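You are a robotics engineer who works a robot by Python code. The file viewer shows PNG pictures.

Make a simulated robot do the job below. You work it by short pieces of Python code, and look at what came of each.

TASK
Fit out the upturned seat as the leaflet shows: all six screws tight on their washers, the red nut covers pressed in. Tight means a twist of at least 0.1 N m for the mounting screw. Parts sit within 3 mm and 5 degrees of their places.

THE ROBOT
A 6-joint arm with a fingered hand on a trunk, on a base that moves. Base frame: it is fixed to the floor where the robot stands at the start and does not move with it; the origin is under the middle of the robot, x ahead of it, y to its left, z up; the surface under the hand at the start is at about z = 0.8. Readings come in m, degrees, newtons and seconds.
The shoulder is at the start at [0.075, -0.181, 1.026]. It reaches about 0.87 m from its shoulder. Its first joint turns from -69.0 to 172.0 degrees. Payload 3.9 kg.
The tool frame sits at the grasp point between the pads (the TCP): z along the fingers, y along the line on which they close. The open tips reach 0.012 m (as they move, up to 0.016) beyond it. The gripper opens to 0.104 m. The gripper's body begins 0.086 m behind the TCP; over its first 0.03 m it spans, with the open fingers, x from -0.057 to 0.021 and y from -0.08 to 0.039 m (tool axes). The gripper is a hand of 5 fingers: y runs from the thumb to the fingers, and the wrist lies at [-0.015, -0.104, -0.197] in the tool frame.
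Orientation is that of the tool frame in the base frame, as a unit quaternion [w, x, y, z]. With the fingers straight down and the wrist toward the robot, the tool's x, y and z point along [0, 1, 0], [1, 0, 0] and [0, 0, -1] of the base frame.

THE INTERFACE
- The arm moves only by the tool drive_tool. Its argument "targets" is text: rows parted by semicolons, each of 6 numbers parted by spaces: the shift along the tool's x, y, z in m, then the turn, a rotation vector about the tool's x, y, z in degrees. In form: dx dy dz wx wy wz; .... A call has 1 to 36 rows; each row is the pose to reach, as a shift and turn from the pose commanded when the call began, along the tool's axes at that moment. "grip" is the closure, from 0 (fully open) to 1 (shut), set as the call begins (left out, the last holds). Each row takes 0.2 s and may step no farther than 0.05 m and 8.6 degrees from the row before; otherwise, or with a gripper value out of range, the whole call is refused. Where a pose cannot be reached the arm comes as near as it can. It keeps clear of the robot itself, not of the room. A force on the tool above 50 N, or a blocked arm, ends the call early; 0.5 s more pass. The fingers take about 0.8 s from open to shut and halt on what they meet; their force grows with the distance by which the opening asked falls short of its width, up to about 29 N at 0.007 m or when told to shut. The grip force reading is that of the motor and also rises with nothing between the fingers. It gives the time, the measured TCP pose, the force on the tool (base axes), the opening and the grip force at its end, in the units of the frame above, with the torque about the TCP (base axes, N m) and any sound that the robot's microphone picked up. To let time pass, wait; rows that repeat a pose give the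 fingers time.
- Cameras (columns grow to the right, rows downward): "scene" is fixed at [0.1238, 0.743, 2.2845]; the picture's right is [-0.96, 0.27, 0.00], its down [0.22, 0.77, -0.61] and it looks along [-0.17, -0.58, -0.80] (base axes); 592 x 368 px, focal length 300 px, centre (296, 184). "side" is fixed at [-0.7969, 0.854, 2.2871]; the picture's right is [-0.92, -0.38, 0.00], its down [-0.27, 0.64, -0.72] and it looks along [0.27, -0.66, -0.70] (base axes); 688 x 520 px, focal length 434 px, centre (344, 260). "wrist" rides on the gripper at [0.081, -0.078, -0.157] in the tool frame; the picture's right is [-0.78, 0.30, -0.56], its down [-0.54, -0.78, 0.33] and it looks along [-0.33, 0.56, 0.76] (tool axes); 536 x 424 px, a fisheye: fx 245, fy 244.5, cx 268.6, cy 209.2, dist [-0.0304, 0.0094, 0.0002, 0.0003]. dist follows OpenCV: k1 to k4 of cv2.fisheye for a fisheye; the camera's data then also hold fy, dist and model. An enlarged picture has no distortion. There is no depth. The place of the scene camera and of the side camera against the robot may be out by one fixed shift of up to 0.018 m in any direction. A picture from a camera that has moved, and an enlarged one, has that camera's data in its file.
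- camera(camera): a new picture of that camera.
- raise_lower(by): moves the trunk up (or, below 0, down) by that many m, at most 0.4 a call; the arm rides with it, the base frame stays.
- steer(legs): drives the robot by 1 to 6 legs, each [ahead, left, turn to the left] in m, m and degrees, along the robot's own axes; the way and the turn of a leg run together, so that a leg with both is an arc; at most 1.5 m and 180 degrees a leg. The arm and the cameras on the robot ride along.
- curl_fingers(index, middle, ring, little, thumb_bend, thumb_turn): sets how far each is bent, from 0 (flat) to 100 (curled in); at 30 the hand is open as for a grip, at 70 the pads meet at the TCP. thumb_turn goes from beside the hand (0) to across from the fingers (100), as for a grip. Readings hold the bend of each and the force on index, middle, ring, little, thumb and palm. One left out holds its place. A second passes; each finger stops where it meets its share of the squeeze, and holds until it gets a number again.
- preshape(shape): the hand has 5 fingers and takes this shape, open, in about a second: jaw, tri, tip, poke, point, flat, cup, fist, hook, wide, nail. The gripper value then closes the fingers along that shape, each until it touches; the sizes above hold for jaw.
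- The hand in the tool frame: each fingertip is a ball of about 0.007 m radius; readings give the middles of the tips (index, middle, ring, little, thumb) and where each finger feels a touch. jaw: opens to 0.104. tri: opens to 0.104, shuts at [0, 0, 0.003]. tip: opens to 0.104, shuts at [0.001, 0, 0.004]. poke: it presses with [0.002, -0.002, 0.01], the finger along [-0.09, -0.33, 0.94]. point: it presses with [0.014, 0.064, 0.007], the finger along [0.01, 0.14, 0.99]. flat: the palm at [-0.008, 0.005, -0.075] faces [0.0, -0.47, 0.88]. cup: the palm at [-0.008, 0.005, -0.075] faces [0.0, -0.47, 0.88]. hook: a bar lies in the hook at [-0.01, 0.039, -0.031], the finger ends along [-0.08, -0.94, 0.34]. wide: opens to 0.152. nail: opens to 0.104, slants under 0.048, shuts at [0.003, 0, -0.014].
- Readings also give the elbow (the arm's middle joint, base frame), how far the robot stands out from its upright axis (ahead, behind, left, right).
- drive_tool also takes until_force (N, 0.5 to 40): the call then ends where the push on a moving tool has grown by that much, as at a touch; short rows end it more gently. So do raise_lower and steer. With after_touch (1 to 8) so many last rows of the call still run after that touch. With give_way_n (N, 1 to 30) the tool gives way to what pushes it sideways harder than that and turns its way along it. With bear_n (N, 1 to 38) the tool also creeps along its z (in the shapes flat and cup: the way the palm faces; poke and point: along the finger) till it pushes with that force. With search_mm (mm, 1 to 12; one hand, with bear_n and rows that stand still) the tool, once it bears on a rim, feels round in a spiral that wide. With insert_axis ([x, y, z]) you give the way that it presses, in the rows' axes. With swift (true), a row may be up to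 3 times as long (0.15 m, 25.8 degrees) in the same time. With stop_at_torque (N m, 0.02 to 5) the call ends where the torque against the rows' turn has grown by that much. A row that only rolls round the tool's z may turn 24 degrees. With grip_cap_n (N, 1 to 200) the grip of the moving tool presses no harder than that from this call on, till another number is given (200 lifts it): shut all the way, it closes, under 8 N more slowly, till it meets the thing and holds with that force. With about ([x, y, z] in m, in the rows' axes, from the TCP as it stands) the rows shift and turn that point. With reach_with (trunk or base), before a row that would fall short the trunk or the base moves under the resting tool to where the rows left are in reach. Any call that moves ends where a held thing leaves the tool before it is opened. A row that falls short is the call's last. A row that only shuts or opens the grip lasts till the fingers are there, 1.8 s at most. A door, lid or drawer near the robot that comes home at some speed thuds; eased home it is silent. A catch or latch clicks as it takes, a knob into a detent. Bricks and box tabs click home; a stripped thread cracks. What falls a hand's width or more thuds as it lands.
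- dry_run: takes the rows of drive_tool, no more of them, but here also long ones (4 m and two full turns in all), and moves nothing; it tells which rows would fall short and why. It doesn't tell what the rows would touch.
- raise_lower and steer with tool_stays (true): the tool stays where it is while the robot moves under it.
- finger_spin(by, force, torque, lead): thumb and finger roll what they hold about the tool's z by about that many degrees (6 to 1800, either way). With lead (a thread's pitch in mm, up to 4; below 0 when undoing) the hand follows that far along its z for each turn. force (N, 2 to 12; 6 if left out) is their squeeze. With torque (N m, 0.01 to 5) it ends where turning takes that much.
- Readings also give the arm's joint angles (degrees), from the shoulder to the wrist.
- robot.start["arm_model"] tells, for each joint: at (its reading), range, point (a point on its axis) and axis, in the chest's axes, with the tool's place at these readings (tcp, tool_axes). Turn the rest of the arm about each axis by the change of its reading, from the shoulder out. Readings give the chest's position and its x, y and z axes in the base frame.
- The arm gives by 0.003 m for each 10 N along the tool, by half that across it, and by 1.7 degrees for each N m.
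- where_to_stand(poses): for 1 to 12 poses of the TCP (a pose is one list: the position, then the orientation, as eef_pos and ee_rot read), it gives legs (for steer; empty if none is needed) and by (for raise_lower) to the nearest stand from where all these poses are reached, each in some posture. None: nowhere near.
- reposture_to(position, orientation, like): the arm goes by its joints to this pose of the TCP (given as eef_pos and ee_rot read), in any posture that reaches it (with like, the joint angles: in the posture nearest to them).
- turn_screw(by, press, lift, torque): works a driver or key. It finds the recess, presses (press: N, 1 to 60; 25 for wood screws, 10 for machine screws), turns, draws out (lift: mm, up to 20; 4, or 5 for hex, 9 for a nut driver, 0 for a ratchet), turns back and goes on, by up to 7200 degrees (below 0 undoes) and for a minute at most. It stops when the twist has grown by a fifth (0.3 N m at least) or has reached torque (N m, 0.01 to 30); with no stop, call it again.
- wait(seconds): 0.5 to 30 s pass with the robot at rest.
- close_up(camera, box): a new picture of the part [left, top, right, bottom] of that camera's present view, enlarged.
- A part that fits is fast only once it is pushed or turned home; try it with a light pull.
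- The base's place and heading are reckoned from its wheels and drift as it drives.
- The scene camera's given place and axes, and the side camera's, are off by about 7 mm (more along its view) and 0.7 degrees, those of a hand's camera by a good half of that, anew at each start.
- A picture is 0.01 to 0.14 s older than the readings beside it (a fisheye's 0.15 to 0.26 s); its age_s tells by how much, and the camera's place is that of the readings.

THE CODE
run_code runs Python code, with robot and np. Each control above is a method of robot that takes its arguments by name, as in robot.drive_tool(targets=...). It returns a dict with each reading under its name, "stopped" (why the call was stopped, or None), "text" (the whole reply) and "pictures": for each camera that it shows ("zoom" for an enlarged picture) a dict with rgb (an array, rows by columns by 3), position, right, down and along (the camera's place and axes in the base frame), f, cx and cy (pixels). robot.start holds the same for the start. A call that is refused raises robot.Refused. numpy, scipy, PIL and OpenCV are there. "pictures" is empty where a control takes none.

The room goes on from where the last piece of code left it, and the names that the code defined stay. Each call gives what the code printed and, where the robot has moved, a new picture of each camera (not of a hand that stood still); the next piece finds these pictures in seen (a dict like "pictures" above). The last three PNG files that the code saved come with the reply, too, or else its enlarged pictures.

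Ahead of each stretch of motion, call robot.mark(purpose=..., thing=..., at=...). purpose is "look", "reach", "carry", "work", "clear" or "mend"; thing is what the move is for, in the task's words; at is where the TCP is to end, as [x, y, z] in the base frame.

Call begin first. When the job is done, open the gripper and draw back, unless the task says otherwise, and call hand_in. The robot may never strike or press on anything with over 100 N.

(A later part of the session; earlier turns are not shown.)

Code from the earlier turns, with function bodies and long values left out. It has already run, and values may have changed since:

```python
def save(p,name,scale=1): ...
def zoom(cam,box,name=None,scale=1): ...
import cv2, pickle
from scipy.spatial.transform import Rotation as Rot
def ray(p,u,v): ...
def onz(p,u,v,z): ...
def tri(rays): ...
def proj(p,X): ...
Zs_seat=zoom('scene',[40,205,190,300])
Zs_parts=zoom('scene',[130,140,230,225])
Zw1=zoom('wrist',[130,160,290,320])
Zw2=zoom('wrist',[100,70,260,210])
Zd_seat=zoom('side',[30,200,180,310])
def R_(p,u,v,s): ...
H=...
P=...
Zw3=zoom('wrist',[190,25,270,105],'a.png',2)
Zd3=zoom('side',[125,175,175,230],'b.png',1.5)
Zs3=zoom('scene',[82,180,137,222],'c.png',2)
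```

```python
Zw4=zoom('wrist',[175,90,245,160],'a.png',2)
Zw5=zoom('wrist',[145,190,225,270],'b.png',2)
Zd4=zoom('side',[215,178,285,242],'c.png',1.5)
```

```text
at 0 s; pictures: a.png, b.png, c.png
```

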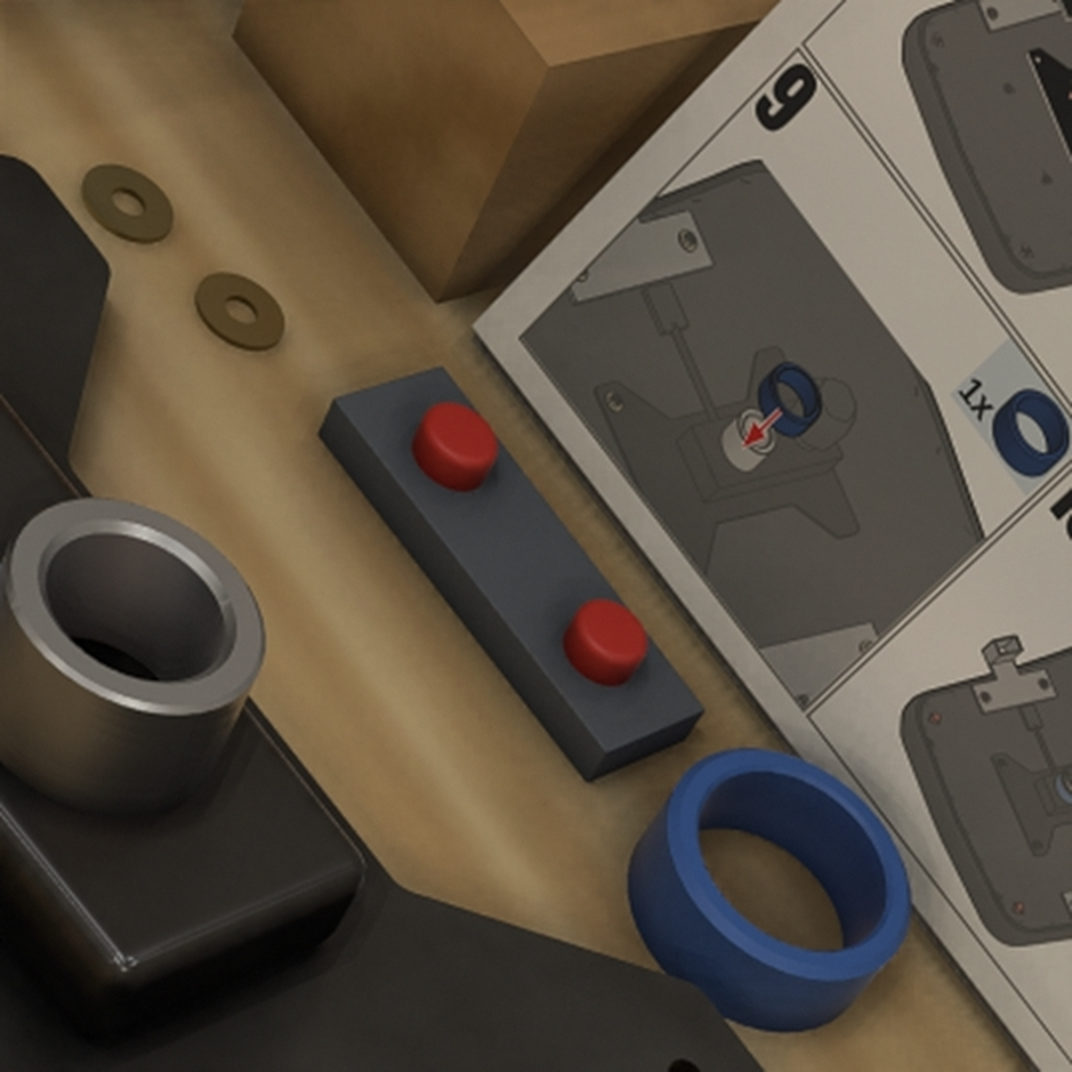

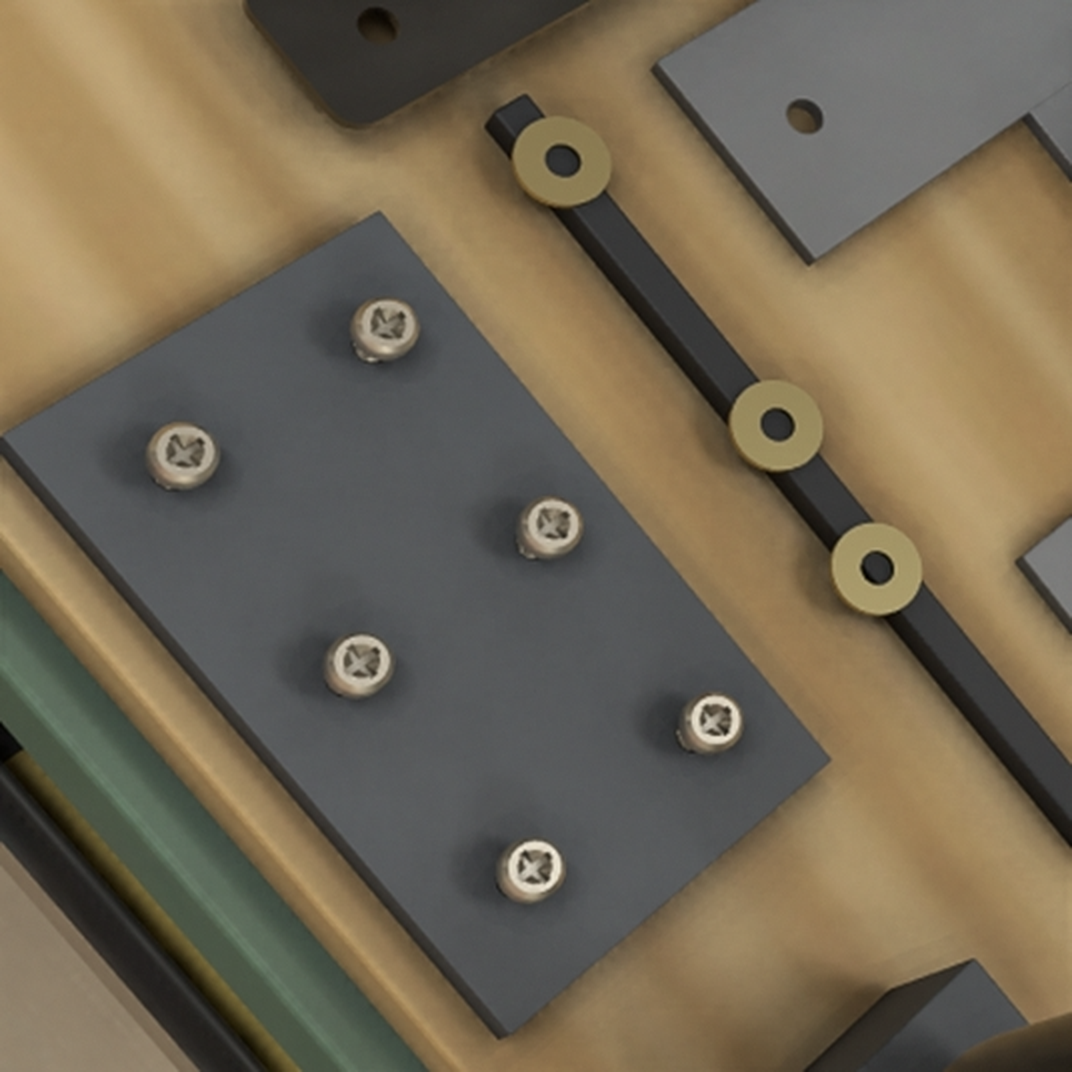

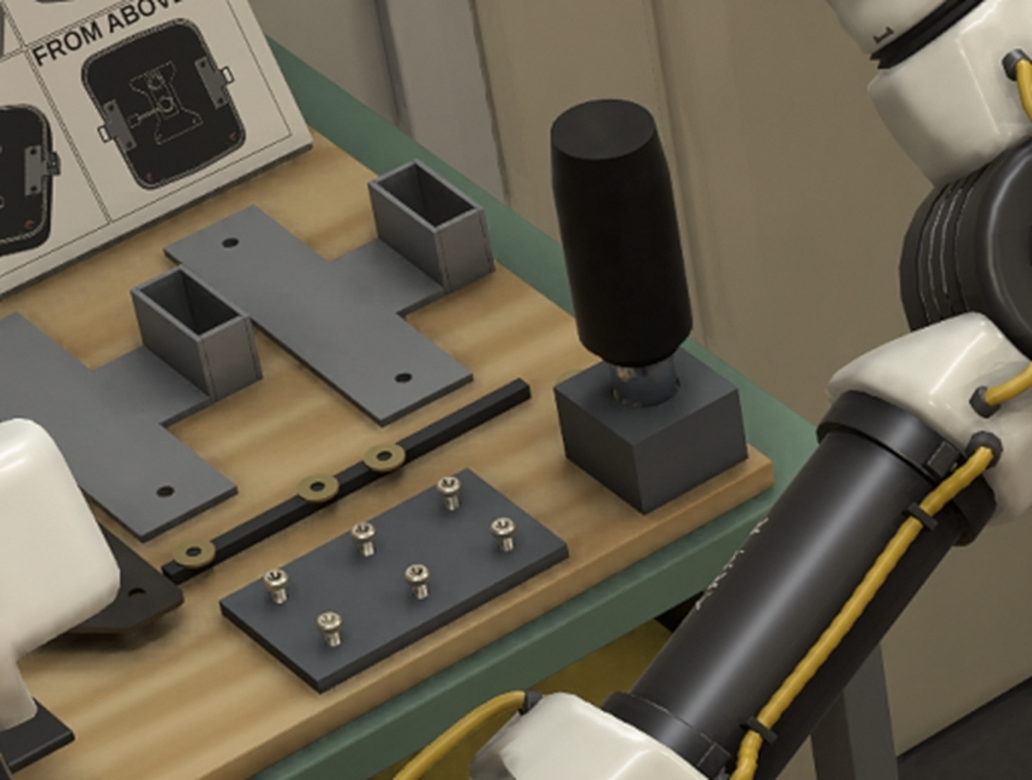

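```python
from scipy.optimize import least_squares
obs=[]
def add(name,cam,p,u,v,s): obs.append((name,cam,p,(u+.5)/s-.5,(v+.5)/s-.5))
for k,(a,b,c) in H.items():
    add(k,'scene',Zs_seat,*a,2); add(k,'side',Zd_seat,*b,1.5)
    if c: add(k,'wrist',Zw2,*c,2)
for k,(a,b) in {'br1_far':((381,340),(790,97)),'br1_near':((570,357),(573,237)),'br2_far':((453,212),(938,306)),'br2_near':((634,230),(746,474)),
'mech_far':((420,396),(648,39)),'mech_near':((627,415),(364,192)),'w1':((627,379),(454,259)),'w2':((656,309),(559,388)),'w3':((675,274),(608,459)),'w4':((727,184),(744,662)),
's1':((696,367),(368,341)),'s2':((715,317),(449,438)),'s3':((735,270),(528,535)),'s4':((750,371),(268,403)),'s5':((769,323),(355,505)),'s6':((788,274),(439,606)),'lift':((756,35),(848,726)),
't1a':((460,238),(833,201)),'t1b':((535,240),(758,262)),'t1c':((527,264),(791,311)),'t1d':((453,261),(867,248)),
't2a':((531,115),(988,425)),'t2b':((602,118),(924,495)),'t2c':((595,140),(958,543)),'t2d':((524,137),(1025,470))}.items():
    if k[0]=='t': continue
    add(k,'scene',Zs_parts,*a,2); add(k,'wrist',Zw1,*b,2)
for k,(a,b) in P.items(): add(k,'scene',Zs_parts,*a,2); add(k,'wrist',Zw2,*b,2)
for k,a in {'br2_far':(231,242),'br2_near':(403,377),'br1_near':(165,491),'w1':(194,552),'w2':(318,487),'w3':(385,457),'s1':(276,577),'s2':(363,531),'s3':(448,485),'s4':(329,621),'s5':(417,573),'s6':(503,526),'lift':(603,128),'mech_near':(137,593)}.items(): add(k,'side',Zd4,*a,1.5)
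for k,(a,b,c) in {'drv':((705,314),(391,164),(485,201)),'ydrv':((847,422),(308,131),(258,230)),'dhole':((479,781),(526,518),(731,491)),'blk1':((281,706),(507,624),(843,603)),'blk2':((428,897),(680,539),(938,419)),'blk2b':((356,1051),(735,687),(1029,534)),'w5':((224,1056),(775,754),(1152,570))}.items():
    add(k,'wrist',Zw3,*a,2); add(k,'side',Zd3,*b,1.5); add(k,'scene',Zs3,*c,2)
add('mechA','wrist',Zw2,269,492,2); add('mechA','scene',Zs_parts,530,688,2)
names=sorted(set(o[0] for o in obs))
X0=np.array([tri([ray(o[2],o[3],o[4]) for o in obs if o[0]==n])[0] for n in names])
def corr(p,x):
    R=Rot.from_rotvec(x[3:]).as_matrix(); q=dict(p); q['position']=p['position']+x[:3]
    for k in('right','down','along'): q[k]=R@p[k]
    return q
def res(x):
    c={'scene':x[:6],'side':x[6:12],'wrist':x[12:18]}; X=x[18:].reshape(-1,3); r=[]
    for n,cam,p,u,v in obs:
        o,d=ray(corr(p,c[cam]),u,v); r+=list(np.cross(X[names.index(n)]-o,d)/0.0005)
    r+=list(x[:3]/0.012)+list(x[3:6]/0.01)+list(x[6:9]/0.012)+list(x[9:12]/0.01)+list(x[12:15]/0.003)+list(x[15:18]/0.005)+list((x[:3]-x[6:9])/0.008)
    return np.array(r)
s=least_squares(res,np.r_[np.zeros(18),X0.ravel()],loss='soft_l1')
CC={'scene':s.x[:6],'side':s.x[6:12],'wrist':s.x[12:18]}; print(CC, np.sqrt(np.mean(s.fun**2)))
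W0={n:x for n,x in zip(names,s.x[18:].reshape(-1,3))}
for k,a in {'BL_far':(191,429),'BL_near':(272,539),'CL':(378,635)}.items(): W0[k]=onz(corr(Zd_seat,CC['side']),(a[0]+.5)/1.5-.5,(a[1]+.5)/1.5-.5,W0['ML_near'][2])
d=W0['br1_far']-W0['br1_near']; ang=np.degrees(np.arctan2(d[1],d[0])); print(ang)
Rb=Rot.from_euler('z',ang,degrees=True).as_matrix()
for n,x in W0.items(): print(n,x,Rb.T@x)
```

```text
{'scene': array([ 0.0035, -0.0049,  0.0093,  0.001 ,  0.0118,  0.0009]), 'side': array([ 0.0053, -0.0004,  0.0011, -0.0014,  0.009 ,  0.0103]), 'wrist': array([-0.0005,  0.0003, -0.0005, -0.0026, -0.0042,  0.0012])} 0.42304180720042495
-22.040723132392117
BR_far [ 0.8011 -0.2787  0.898 ] [0.8471 0.0423 0.898 ]
BR_near [ 0.6715 -0.2261  0.8996] [0.7073 0.0424 0.8996]
CR [ 0.5585 -0.1643  0.8996] [0.5794 0.0573 0.8996]
ML_far [ 0.9369 -0.0568  0.8961] [0.8897 0.2989 0.8961]
ML_near [0.7474 0.026  0.8982] [0.683  0.3046 0.8982]
MR_far [ 0.8836 -0.1839  0.8983] [0.8881 0.1612 0.8983]
MR_near [ 0.6916 -0.1114  0.8983] [0.6829 0.1563 0.8983]
blk1 [ 0.778  -0.3389  0.8894] [ 0.8483 -0.0222  0.8894]
blk2 [ 0.7536 -0.4027  0.8895] [ 0.8496 -0.0905  0.8895]
blk2b [ 0.7533 -0.4029  0.8207] [ 0.8495 -0.0908  0.8207]
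br1_far [ 0.634  -0.6025  0.827 ] [ 0.8137 -0.3205  0.827 ]
br1_near [ 0.5048 -0.5502  0.8277] [ 0.6744 -0.3205  0.8277]
br2_far [ 0.5821 -0.7134  0.8278] [ 0.8072 -0.4428  0.8278]
br2_near [ 0.454  -0.6595  0.8283] [ 0.6683 -0.4409  0.8283]
c1 [ 0.686  -0.4724  0.8409] [ 0.8131 -0.1804  0.8409]
c2 [ 0.7044 -0.4263  0.8405] [ 0.8129 -0.1308  0.8405]
dhole [ 0.8139 -0.3907  0.8894] [ 0.901  -0.0567  0.8894]
drv [ 0.8147 -0.3917  1.0434] [ 0.9021 -0.0573  1.0434]
knob [ 0.6013 -0.3354  0.919 ] [ 0.6832 -0.0852  0.919 ]
lift [ 0.325  -0.6592  0.9987] [ 0.5487 -0.4891  0.9987]
mechA [ 0.5392 -0.2728  0.8358] [ 0.6021 -0.0505  0.8358]
mech_far [ 0.6036 -0.5327  0.8387] [ 0.7594 -0.2673  0.8387]
mech_near [ 0.4659 -0.4768  0.8396] [ 0.6108 -0.2671  0.8396]
ring [ 0.6594 -0.5271  0.8442] [ 0.809  -0.2411  0.8442]
s1 [ 0.4167 -0.5072  0.8408] [ 0.5765 -0.3138  0.8408]
s2 [ 0.4002 -0.5485  0.841 ] [ 0.5768 -0.3582  0.841 ]
s3 [ 0.3833 -0.5895  0.8411] [ 0.5765 -0.4026  0.8411]
s4 [ 0.3801 -0.4922  0.8413] [ 0.537  -0.3136  0.8413]
s5 [ 0.3637 -0.5335  0.8409] [ 0.5373 -0.358   0.8409]
s6 [ 0.3464 -0.5744  0.842 ] [ 0.5367 -0.4025  0.842 ]
sock [ 0.5713 -0.415   0.8959] [ 0.6853 -0.1703  0.8959]
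w1 [ 0.4661 -0.5163  0.8317] [ 0.6257 -0.3037  0.8317]
w2 [ 0.4422 -0.5749  0.8321] [ 0.6257 -0.3669  0.8321]
w3 [ 0.4271 -0.6046  0.8321] [ 0.6228 -0.4001  0.8321]
w4 [ 0.3855 -0.6921  0.824 ] [ 0.6171 -0.4969  0.824 ]
w5 [ 0.7132 -0.3768  0.8221] [ 0.8025 -0.0816  0.8221]
w6 [ 0.7182 -0.3487  0.8214] [ 0.7966 -0.0537  0.8214]
ydrv [ 0.8943 -0.4252  1.0136] [ 0.9885 -0.0585  1.0136]
BL_far [0.9416 0.0705 0.8982] [0.8463 0.4187 0.8982]
BL_near [0.813  0.1229 0.8982] [0.7074 0.419  0.8982]
CL [0.6882 0.157  0.8982] [0.579  0.4038 0.8982]
at 0 s; pictures: none, as the robot has not moved
```

```python
Za=zoom('wrist',[105,100,175,170],'a.png',2)
Zb=zoom('side',[168,208,238,250],'b.png',1.5)
Zc=zoom('scene',[138,183,192,222],'c.png',2)
```

```text
at 0 s; pictures: a.png, b.png, c.png
```

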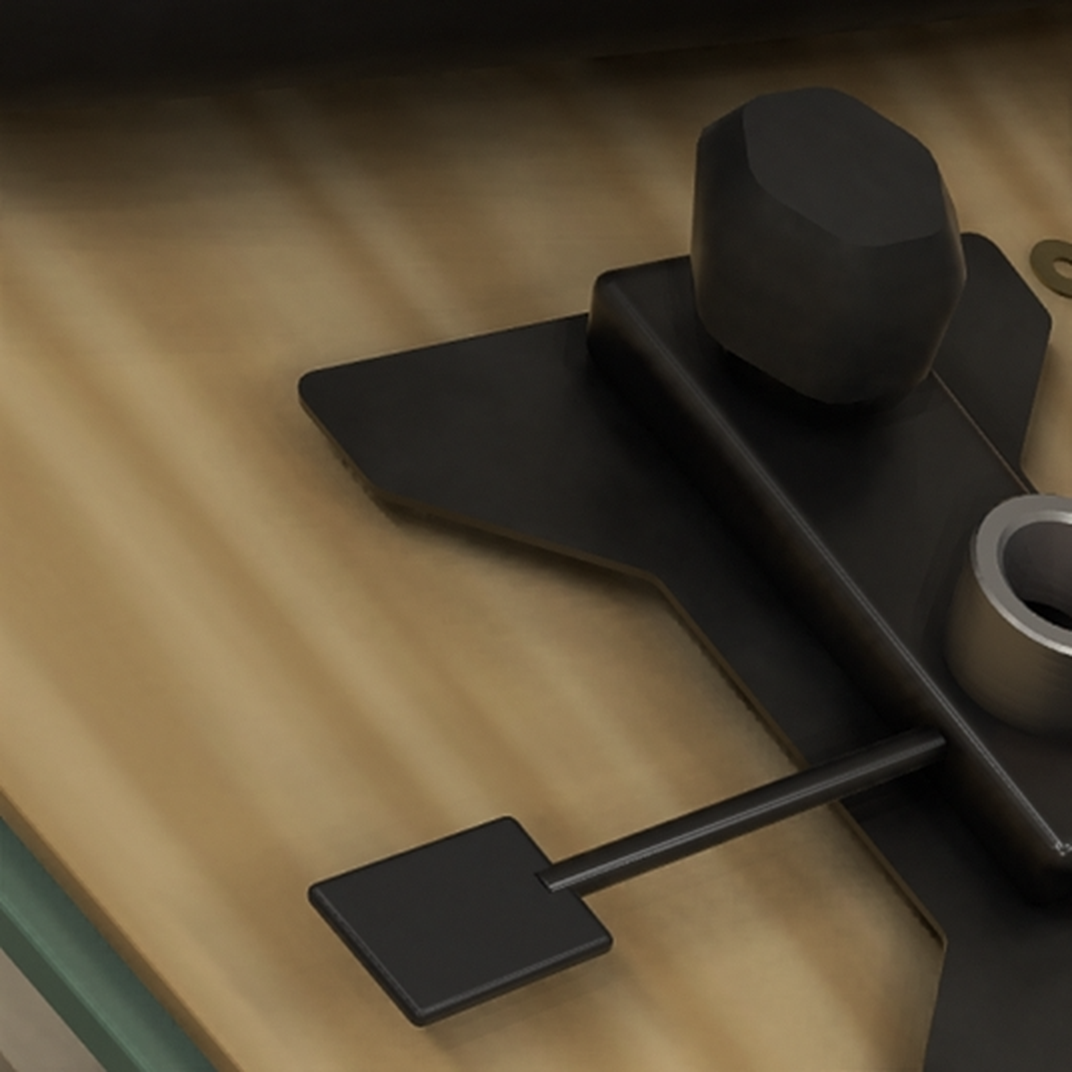

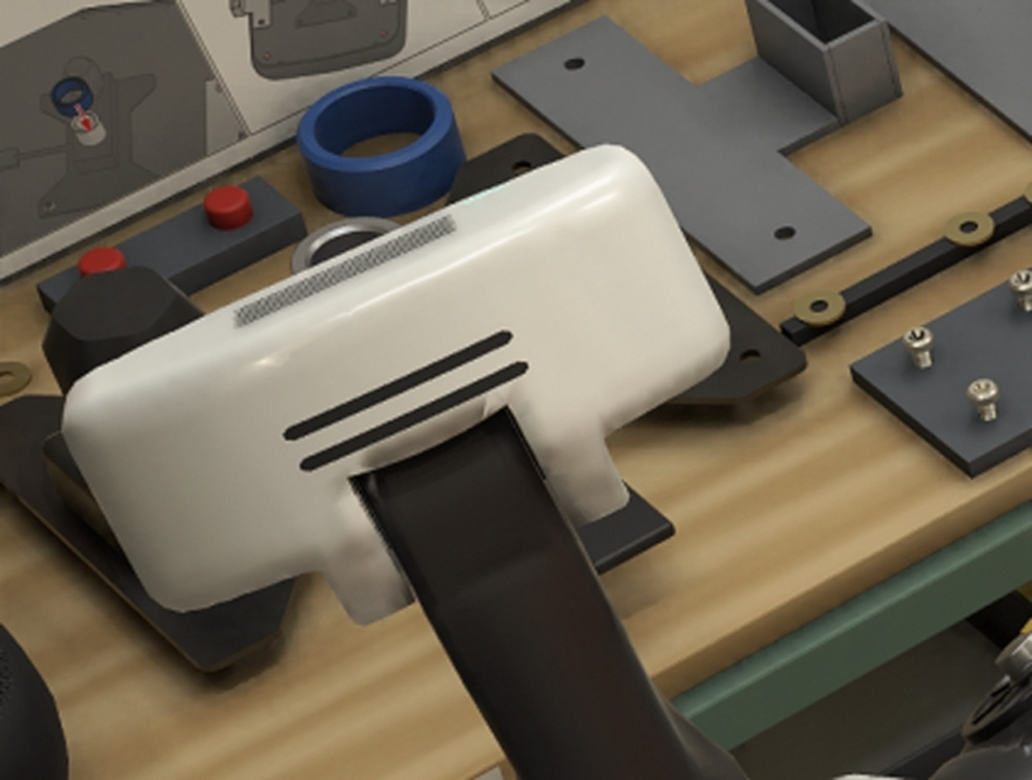

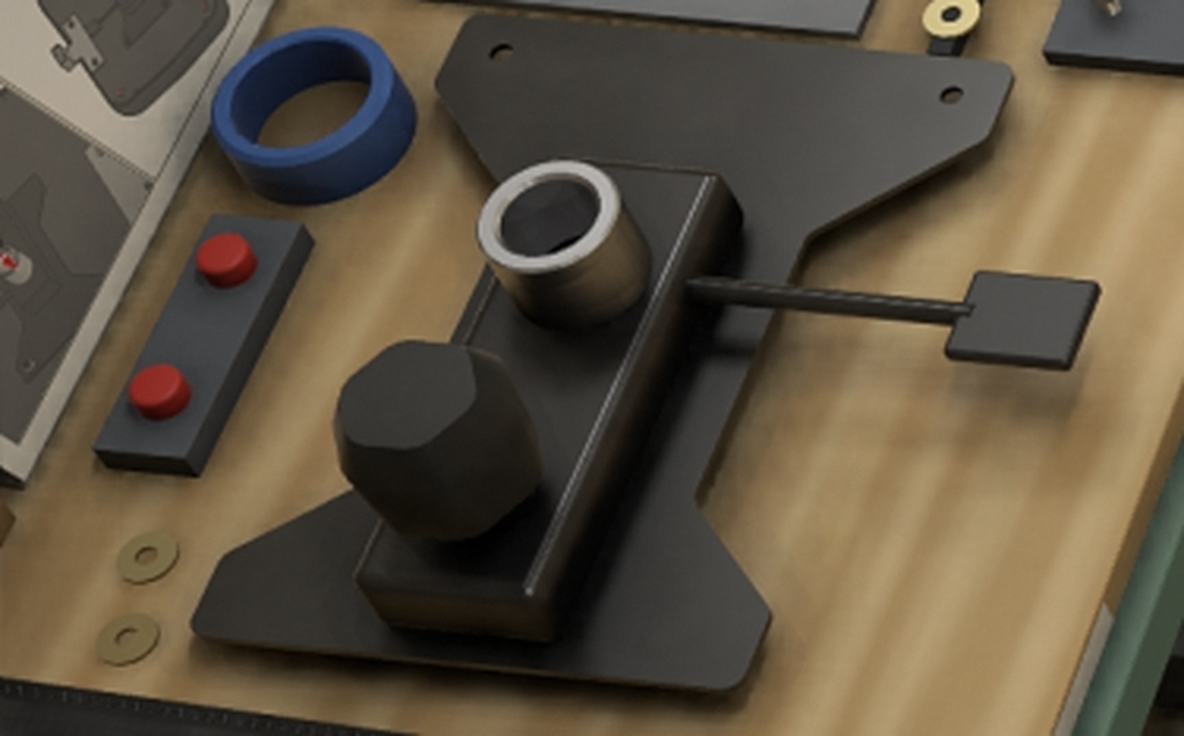

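```python
AM=robot.start['arm_model']
AP=np.array(AM['point']); AA=np.array(AM['axis']); AQ=np.array(AM['at']); AR=np.array(AM['range'])
T0p=np.array(AM['tcp']); T0R=np.array(AM['tool_axes']).T
u_,s_,vt_=np.linalg.svd(T0R); T0R=u_@vt_
JI=[0,1,3,4,5,6]
def rodr(a,t):
    K=np.array([[0,-a[2],a[1]],[a[2],0,-a[0]],[-a[1],a[0],0]]); return np.eye(3)+np.sin(t)*K+(1-np.cos(t))*K@K
AAn=np.array([a/np.linalg.norm(a) if a.any() else a for a in AA])
def fk(q):
    R=np.eye(3);t=np.zeros(3);ps=[];ax=[]
    for i in JI:
        ps.append(R@AP[i]+t); ax.append(R@AAn[i])
        Ri=rodr(AAn[i],np.radians(q[i]-AQ[i])); ti=AP[i]-Ri@AP[i]
        t=R@ti+t; R=R@Ri
    return R@T0p+t,R@T0R,np.array(ps),np.array(ax)
def ik(p,R,q0,Cp,CR,it=60):
    pc=CR.T@(p-Cp); Rc=CR.T@R; q=np.array(q0,float)
    for k in range(it):
        x,Rx,ps,ax=fk(q); e=np.r_[pc-x,0.3*cv2.Rodrigues(Rc@Rx.T)[0].ravel()]
        if np.linalg.norm(e)<2e-4: break
        J=np.vstack([np.cross(ax,x-ps).T,0.3*ax.T])
        dq=np.degrees(J.T@np.linalg.solve(J@J.T+1e-4*np.eye(6),e)); dq*=min(1,20/np.abs(dq).max())
        q[JI]+=dq; q=np.clip(q,AR[:,0],AR[:,1])
    return q,np.linalg.norm(e)
def Rdown(yaw):
    # tool z down; tool y points along heading yaw (deg, base frame)
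    y=np.array([np.cos(np.radians(yaw)),np.sin(np.radians(yaw)),0]); z=np.array([0,0,-1.]); return np.c_[np.cross(y,z),y,z]
def quat(R):
    q=Rot.from_matrix(R).as_quat(); return [q[3],q[0],q[1],q[2]]
def Rq(q): return Rot.from_quat([q[1],q[2],q[3],q[0]]).as_matrix()
Cp0=np.array(robot.start['chest position']); CR0=np.array(robot.start['chest axes']).T
print(Cp0+CR0@fk(AQ)[0], robot.start['eef_pos'])
def B(u,v,z): return Rb@np.array([u,v,z])
poses=[list(B(0.738,-0.52,0.85))+quat(Rdown(ang-90)),list(B(0.777,0.50,0.93))+quat(Rdown(ang+90)),list(B(0.9,-0.057,1.12))+quat(Rdown(ang)),list(B(0.846,0.42,1.1))+quat(Rdown(ang+30)),list(B(0.537,-0.31,1.02))+quat(Rdown(ang-30)),list(B(0.55,-0.49,1.05))+quat(Rdown(ang-45))]
poses=[[float(a) for a in p] for p in poses]
print(robot.where_to_stand(poses=poses)['text'])
for p in poses: print(robot.where_to_stand(poses=[p])['text'])
```

```text
[ 0.2965 -0.5757  1.1683] [0.2977, -0.5801, 1.1639]
legs: None
by: None
legs: [[0.075, -0.15, 0.0]]
by: 0.0
legs: [[0.225, 0.15, 0.0], [0.0, 0.0, 30.0]]
by: 0.0
legs: [[0.15, -0.075, 0.0], [0.0, 0.0, 15.0]]
by: 0.1
legs: [[0.225, 0.15, 0.0], [0.0, 0.0, 30.0]]
by: 0.1
legs: []
by: -0.1
legs: [[0.0, 0.0, -15.0]]
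by: 0.0
at 0 s; pictures: scene, wrist, side
```

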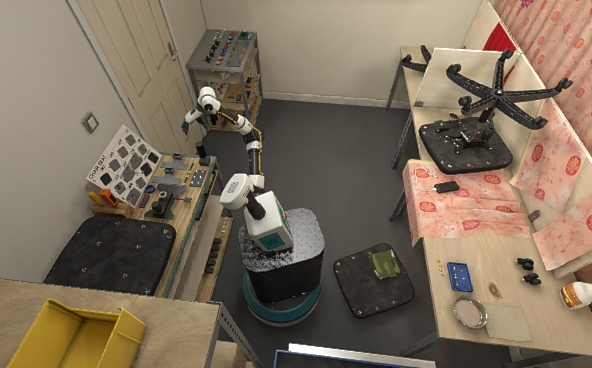

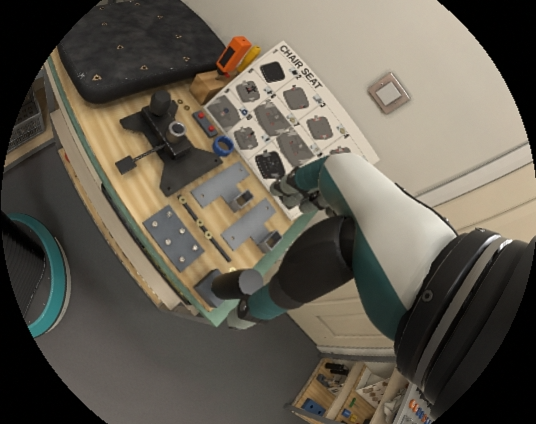

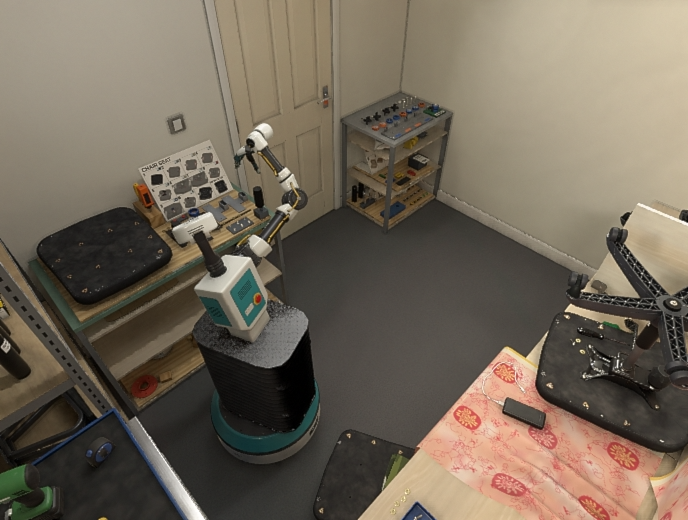

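```python
ps=corr(robot.start['pictures']['scene'],CC['scene']); pd=corr(robot.start['pictures']['side'],CC['side'])
def Bi(x): return Rb.T@x
print('edge',[Bi(onz(corr(Zs_parts,CC['scene']),u/2,v/2,0.82)) for u,v in[(906,146),(877,170),(712,736),(668,736),(410,104),(437,133)]])
print('edge side',[Bi(onz(pd,u,v,0.82)) for u,v in[(78,332),(28,263)]])
Ze=zoom('side',[0,230,340,520],'a.png',1.5)
Zf=zoom('scene',[150,230,390,368],'b.png',1.5)
print('leaflet', Bi(tri([R_(corr(Zw3,CC['wrist']),377,1071,2),R_(corr(Zd3,CC['side']),757,664,1.5),R_(corr(Zs3,CC['scene']),1036,500,2)])[0]))
print('leaflet top', Bi(tri([ray(pd,138.5,168),ray(ps,86,178)])[0]),Bi(tri([ray(pd,209,140),ray(ps,124.5,123.5)])[0]))
print('head',tri([ray(pd,194,224),ray(ps,235,187)]))
print('shelf',Bi(tri([ray(pd,0,238),ray(ps,218,303)])[0]))
```

```text
edge [array([ 0.4953, -0.5536,  0.82  ]), array([ 0.5105, -0.527 ,  0.82  ]), array([ 0.4809, -0.0376,  0.82  ]), array([ 0.509 , -0.0344,  0.82  ]), array([ 0.886, -0.551,  0.82 ]), array([ 0.854 , -0.5242,  0.82  ])]
edge side [array([0.4626, 0.5098, 0.82  ]), array([1.0344, 0.5207, 0.82  ])]
leaflet [ 0.8492 -0.1012  0.8251]
leaflet top [ 0.9976 -0.1035  1.0837] [ 0.9726 -0.5004  1.0998]
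head (array([ 0.1566, -0.0361,  1.3002]), [4.3, 4.3])
shelf [0.0287 0.5411 1.6121]
at 0 s; pictures: a.png, b.png
```

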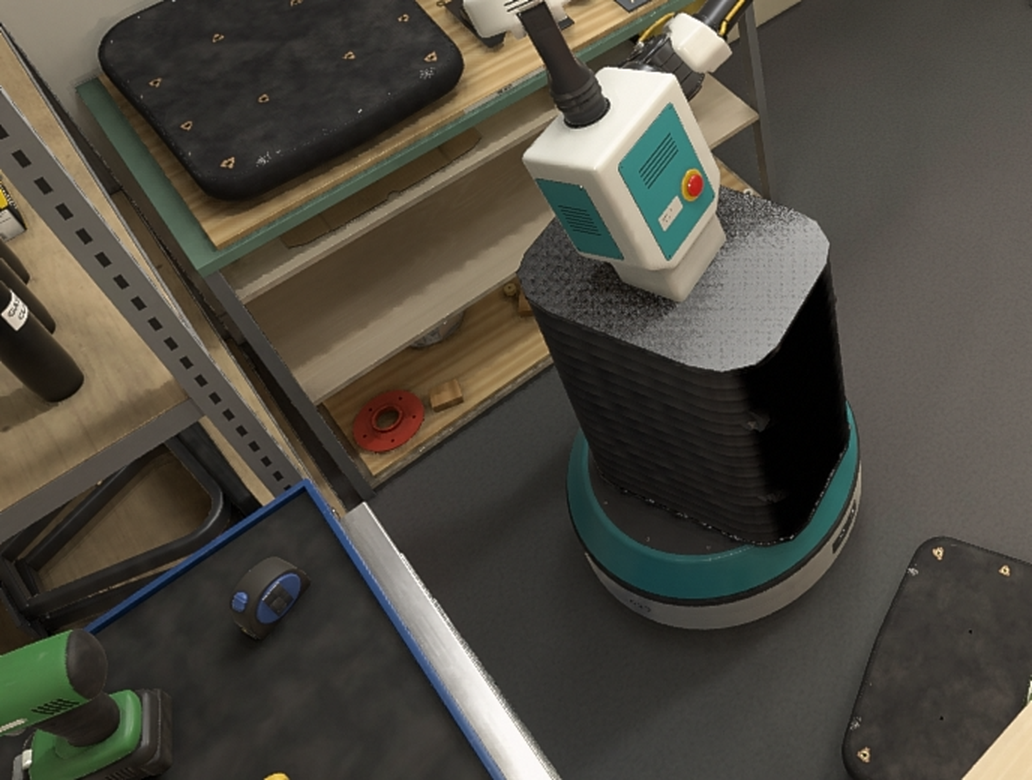

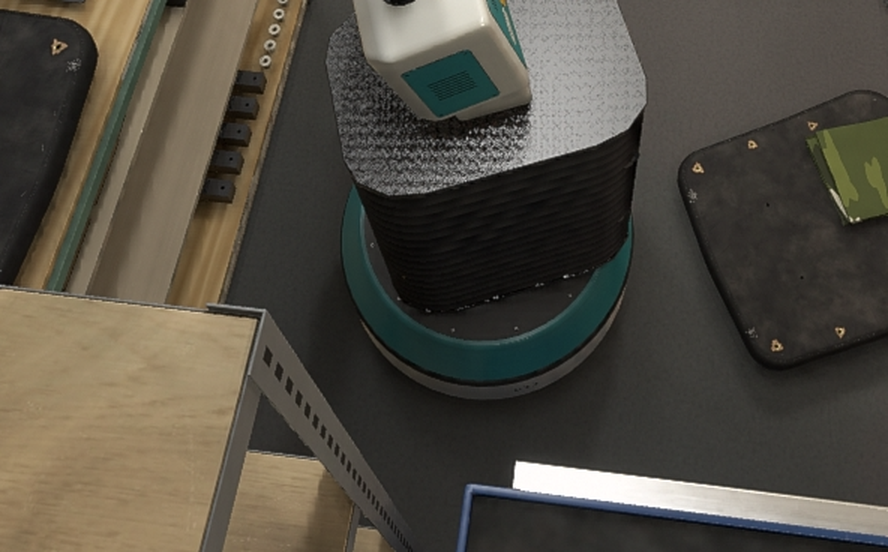

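```python
# vertical post: 2D intersection of horizontal bearing lines
def line2(p,u,v):
    o,d=ray(p,u,v); return o[:2],d[:2]/np.linalg.norm(d[:2])
for a in [(262,312),(410,548)]:
  for b in [(0,95),(295,460),(0,190),(265,500)]:
    o1,d1=line2(corr(Zf,CC['scene']),a[0]/1.5,a[1]/1.5); o2,d2=line2(corr(Ze,CC['side']),b[0]/1.5,b[1]/1.5)
    t=np.linalg.solve(np.c_[d1,-d2],o2-o1); print(a,b,Bi(np.r_[o1+t[0]*d1,0]))
print('cart',[Bi(onz(corr(Zf,CC['scene']),515/1.5,462/1.5,z)) for z in (0.7,0.8,0.9)],Bi(tri([R_(corr(Zf,CC['scene']),469,487,1.5),R_(corr(Ze,CC['side']),305,482,1.5)])[0]))
def chest(u,v,h,dz):
    Rz=Rot.from_euler('z',h,degrees=True).as_matrix()
    return np.array([u,v,dz])+Rz@np.array([0.035,0,1.035]),Rz@CR0
def margin(q): return min(min(q[i]-AR[i,0],AR[i,1]-q[i]) for i in JI)
Cp,CR=chest(0.16,0.05,40,0.05)
def show(Cp,CR,pts,yaws=range(-120,135,15)):
    for n,p in pts.items():
        s=''
        for y in yaws:
            q,e=ik(np.array(p),Rdown(y),AQ,Cp,CR,40); s+=('%4d'%min(99,margin(q)) if e<1e-3 else '   .')
        print('%-8s'%n,s)
pts={'br2':(0.738,-0.52,0.85),'br1':(0.744,-0.398,0.85),'BRp':(0.777,-0.035,0.94),'BLp':(0.777,0.497,0.94),'w3':(0.623,-0.4,0.83),'w4':(0.617,-0.497,0.825),'w5':(0.8,-0.07,0.825),'BLf':(0.846,0.419,0.9),'BLfD':(0.846,0.419,1.13),'BLnD':(0.707,0.419,1.13),'BRfD':(0.846,0.042,1.13),'drv':(0.902,-0.057,1.01),'drvU':(0.902,-0.057,1.11),'s4D':(0.537,-0.313,1.03),'s6D':(0.537,-0.40,1.1),'lift':(0.549,-0.489,1.1),'mech':(0.685,-0.15,0.87),'mechP':(0.8,0.23,0.95),'CL':(0.579,0.404,0.91),'CR':(0.579,0.057,0.91),'c1':(0.813,-0.18,0.84),'ring':(0.809,-0.24,0.84)}
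import time; t=time.time()
print('yaw     ',''.join('%4d'%y for y in range(-120,135,15)))
show(Cp,CR,pts); print(time.time()-t)
```

```text
(262, 312) (0, 95) [0.0195 0.5565 0.    ]
(262, 312) (295, 460) [0.0298 0.5464 0.    ]
(262, 312) (0, 190) [-0.0218  0.597   0.    ]
(262, 312) (265, 500) [-0.0189  0.5942  0.    ]
(410, 548) (0, 95) [0.0248 0.5568 0.    ]
(410, 548) (295, 460) [0.0355 0.5466 0.    ]
(410, 548) (0, 190) [-0.0178  0.5974  0.    ]
(410, 548) (265, 500) [-0.0148  0.5946  0.    ]
cart [array([-0.1167,  0.4719,  0.7   ]), array([-0.1194,  0.4882,  0.8   ]), array([-0.122 ,  0.5045,  0.9   ])] [-0.0787  0.5458  0.9737]
yaw      -120-105 -90 -75 -60 -45 -30 -15   0  15  30  45  60  75  90 105 120
br2         .   .   .   .   .   .   .   .   .   .   .   .   .   .   .   .   .
br1         .   .   .   .   .   .   .   .   .   .   .   .   .   .   .   .   .
BRp         .   0   3  10  17  12   .   .   .   .   .   .   .   .   .   .  13
BLp         .   .   .   .   .   .   .   .   .   .   .   .   .   .   .   .   .
w3          .   .   .   .   .   .   .   .   .   .   .   .   .   .   .   .   .
w4          .   .   .   .   .   .   .   .   .   .   .   .   .   .   .   .   .
w5          2   6   9   .  21   4   .   .   .   .   .   .   .   .   .   .  21
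BLf         .   .   .   .   .   .   .   9  10  11  13  16  19  22  24   .   .
BLfD        .   .   .   .   .   .   .   .   .   .   .   .   .   .   .   .   .
BLnD        .   .   .   .   .   .   .   .   .   .   .   .   .   .   .   .   .
BRfD        .   .   .   .   .   .   .   .   2   6   7   7   5   .   .   .   .
drv         .   .   .   2   8  15   .   .   6  19  46  22  12   2   .   .   .
drvU        .   .   .   .   1   5  11  16  20  22  22  19   5   .   .   .   .
s4D         .   .   .   .   .   .   .   .   .   .   .   .   .   .   .   .   .
s6D         .   .   .   .   .   .   .   .   .   .   .   .   .   .   .   .   .
lift        .   .   .   .   .   .   .   .   .   .   .   .   .   .   .   .   .
mech        .   .   .   .   .   .   .   .   .   .   .   .   .   .   .   .   .
mechP       .   .   .   .   .   .   .   .   0   .   .   .   .   .   .   .   .
CL          .   .   .   .   .   .   .   .   .   .   .   .   .   .   .   .   .
CR          .   .   .   .   .   .   .   .   .   .   .   .   .   .   .   .   .
c1          5   .   .   .   .   .   .   .   .   .   .   .   .   .   .   .  17
ring        .   .   .   .   .   .   .   .   .   .   .   .   .   .   .   .  11
4.944869518280029
at 0 s; pictures: none, as the robot has not moved
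```

```python
for z in (1.5,1.6,1.7,1.8): print(z,Bi(onz(ps,0,279,z)),Bi(onz(ps,219,303,z)))
Zg=zoom('side',[0,200,200,440],'a.png',2)
rng=np.random.default_rng(0)
def allik(p,R,Cp,CR,n=30):
    out=[]
    for k in range(n):
        q0=rng.uniform(AR[:,0],AR[:,1]); q,e=ik(np.array(p),R,q0,Cp,CR,50)
        if e<1e-3 and not any(np.abs(q-o).max()<3 for o in out): out.append(q)
    return out
print(allik(Cp0+CR0@T0p,CR0@T0R,Cp0,CR0,60))
for n,y in [('br1',-45),('w3',0),('mech',0),('CR',0),('CL',45),('s4D',-30),('BLfD',30)]:
    print(n,[np.round(q) for q in allik(pts[n],Rdown(y),Cp,CR)])
```

```text
1.5 [0.643  0.5347 1.5   ] [0.0512 0.53   1.5   ]
1.6 [0.5419 0.5596 1.6   ] [0.0248 0.5555 1.6   ]
1.7 [0.4409 0.5844 1.7   ] [-0.0017  0.5809  1.7   ]
1.8 [0.3399 0.6093 1.8   ] [-0.0282  0.6063  1.8   ]
[array([ 55.6588, 111.1983,   0.    ,  62.2306, -73.1183, 103.5255, 153.3167]), array([  61.3437,  112.7031,    0.    ,   86.9321,  112.0677, -101.1863,   -3.0361])]
br1 []
w3 []
mech []
CR []
CL []
s4D []
BLfD [array([118.,  -8.,   0.,  19.,  -9., -87.,  16.])]
at 0 s; pictures: a.png
```

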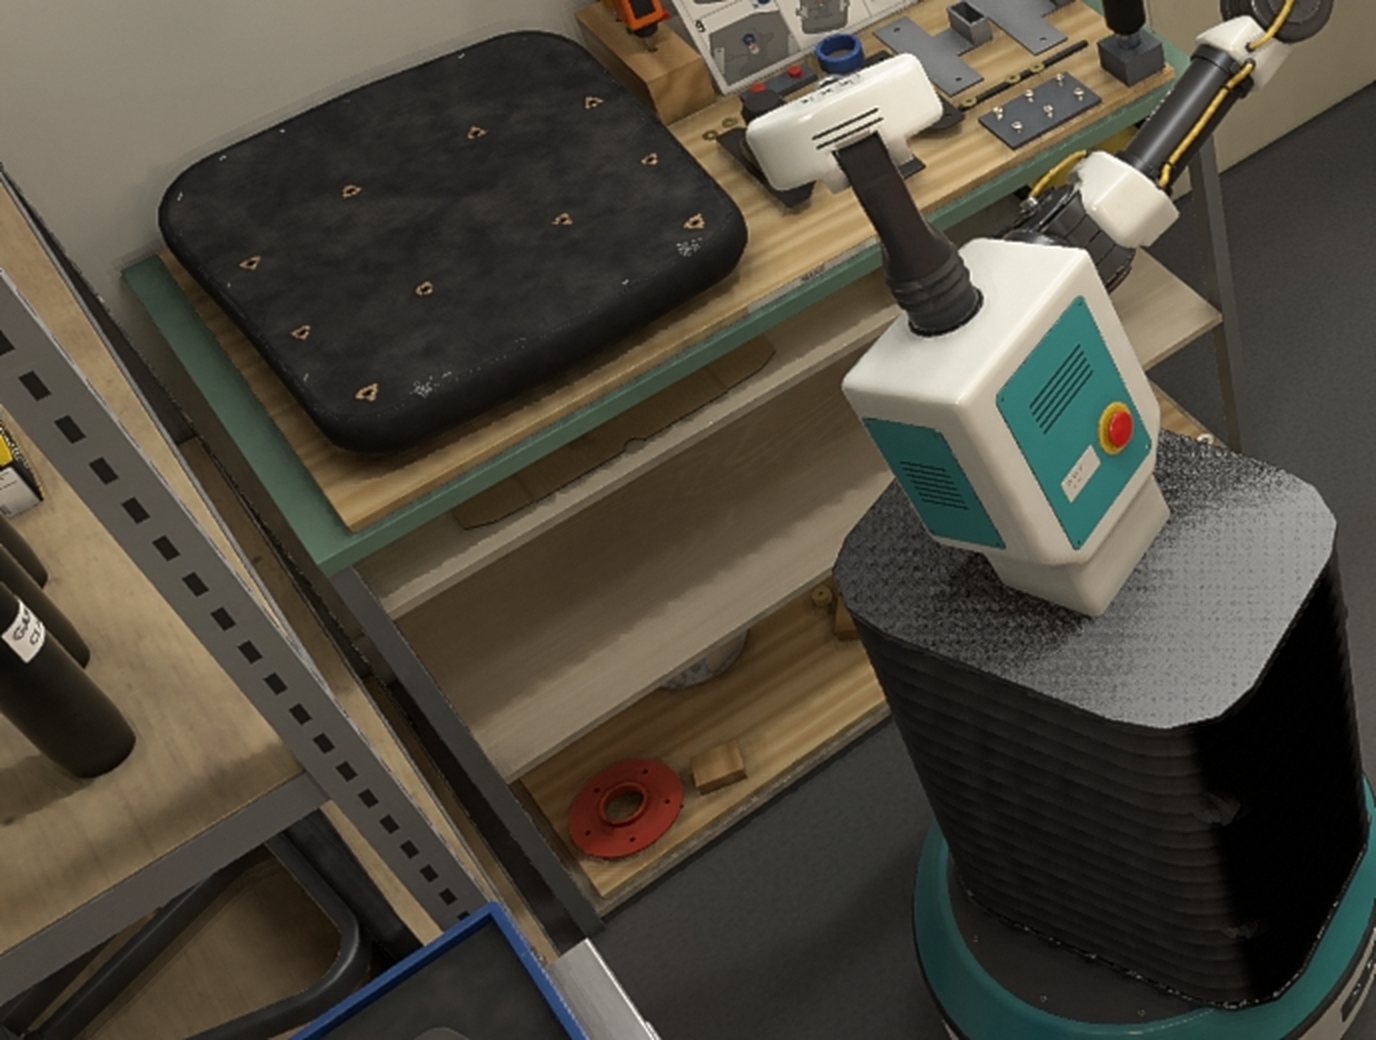

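```python
KK=[np.array([[0,-a[2],a[1]],[a[2],0,-a[0]],[-a[1],a[0],0]]) for a in AAn]
def bfk(Q):
    N=len(Q);R=np.tile(np.eye(3),(N,1,1));t=np.zeros((N,3));ps=[];ax=[]
    for i in JI:
        ps.append(R@AP[i]+t); ax.append(R@AAn[i]); th=np.radians(Q[:,i]-AQ[i])
        Ri=np.eye(3)+np.sin(th)[:,None,None]*KK[i]+(1-np.cos(th))[:,None,None]*(KK[i]@KK[i]); ti=AP[i]-Ri@AP[i]
        t=np.einsum('nij,nj->ni',R,ti)+t; R=R@Ri
    return R@T0p+t,R@T0R,np.stack(ps,1),np.stack(ax,1)
def bik(Pc,Rc,Q,it=30):
    Q=Q.copy()
    for k in range(it):
        x,Rx,ps,ax=bfk(Q); e=np.c_[Pc-x,0.3*Rot.from_matrix(Rc@Rx.transpose(0,2,1)).as_rotvec()]
        J=np.concatenate([np.cross(ax,x[:,None]-ps),0.3*ax],2).transpose(0,2,1)
        dq=np.degrees(np.einsum('nij,ni->nj',J,np.linalg.solve(J@J.transpose(0,2,1)+2e-4*np.eye(6),e[...,None])[...,0]))
        dq*=np.minimum(1,25/np.abs(dq).max(1))[:,None]; Q[:,JI]+=dq; Q=np.clip(Q,AR[:,0],AR[:,1])
    return Q,np.linalg.norm(e,axis=1)
# reach table in robot frame (trunk at start height): x,y,z,yaw ; posture family with joint6<0
gx=np.arange(0.15,0.96,0.05); gy=np.arange(-0.9,0.61,0.05); gz=np.arange(0.5,1.21,0.05); gw=np.arange(-135,151,15)
G=np.array(np.meshgrid(gx,gy,gz,gw,indexing='ij')).reshape(4,-1).T; print(len(G))
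Rw={w:CR0.T@Rdown(w) for w in gw}; Rc=np.array([Rw[int(w)] for w in G[:,3]]); Pc=(G[:,:3]-np.array([0.035,0,1.035]))@CR0
wr=Pc+Rc@np.array([-0.015,-0.145,-0.25]); ok=np.linalg.norm(wr-AP[1],axis=1)<0.72; print(ok.sum())
t=time.time()
M=np.full(len(G),-1.0); QS=np.zeros((len(G),7))
def bmargin(Q): return np.minimum(Q-AR[:,0],AR[:,1]-Q)[:,JI].min(1)
idx=np.where(ok)[0]
Q,e=bik(Pc[idx],Rc[idx],np.tile([70,50,0,70,40,-70,0.],(len(idx),1)),22)
m=np.where(e<2e-3,bmargin(Q),-1); M[idx]=m; QS[idx]=Q
print(time.time()-t,(M>0).sum())
```

```text
158100
83247
20.24891757965088 12515
at 0 s; pictures: none, as the robot has not moved
```

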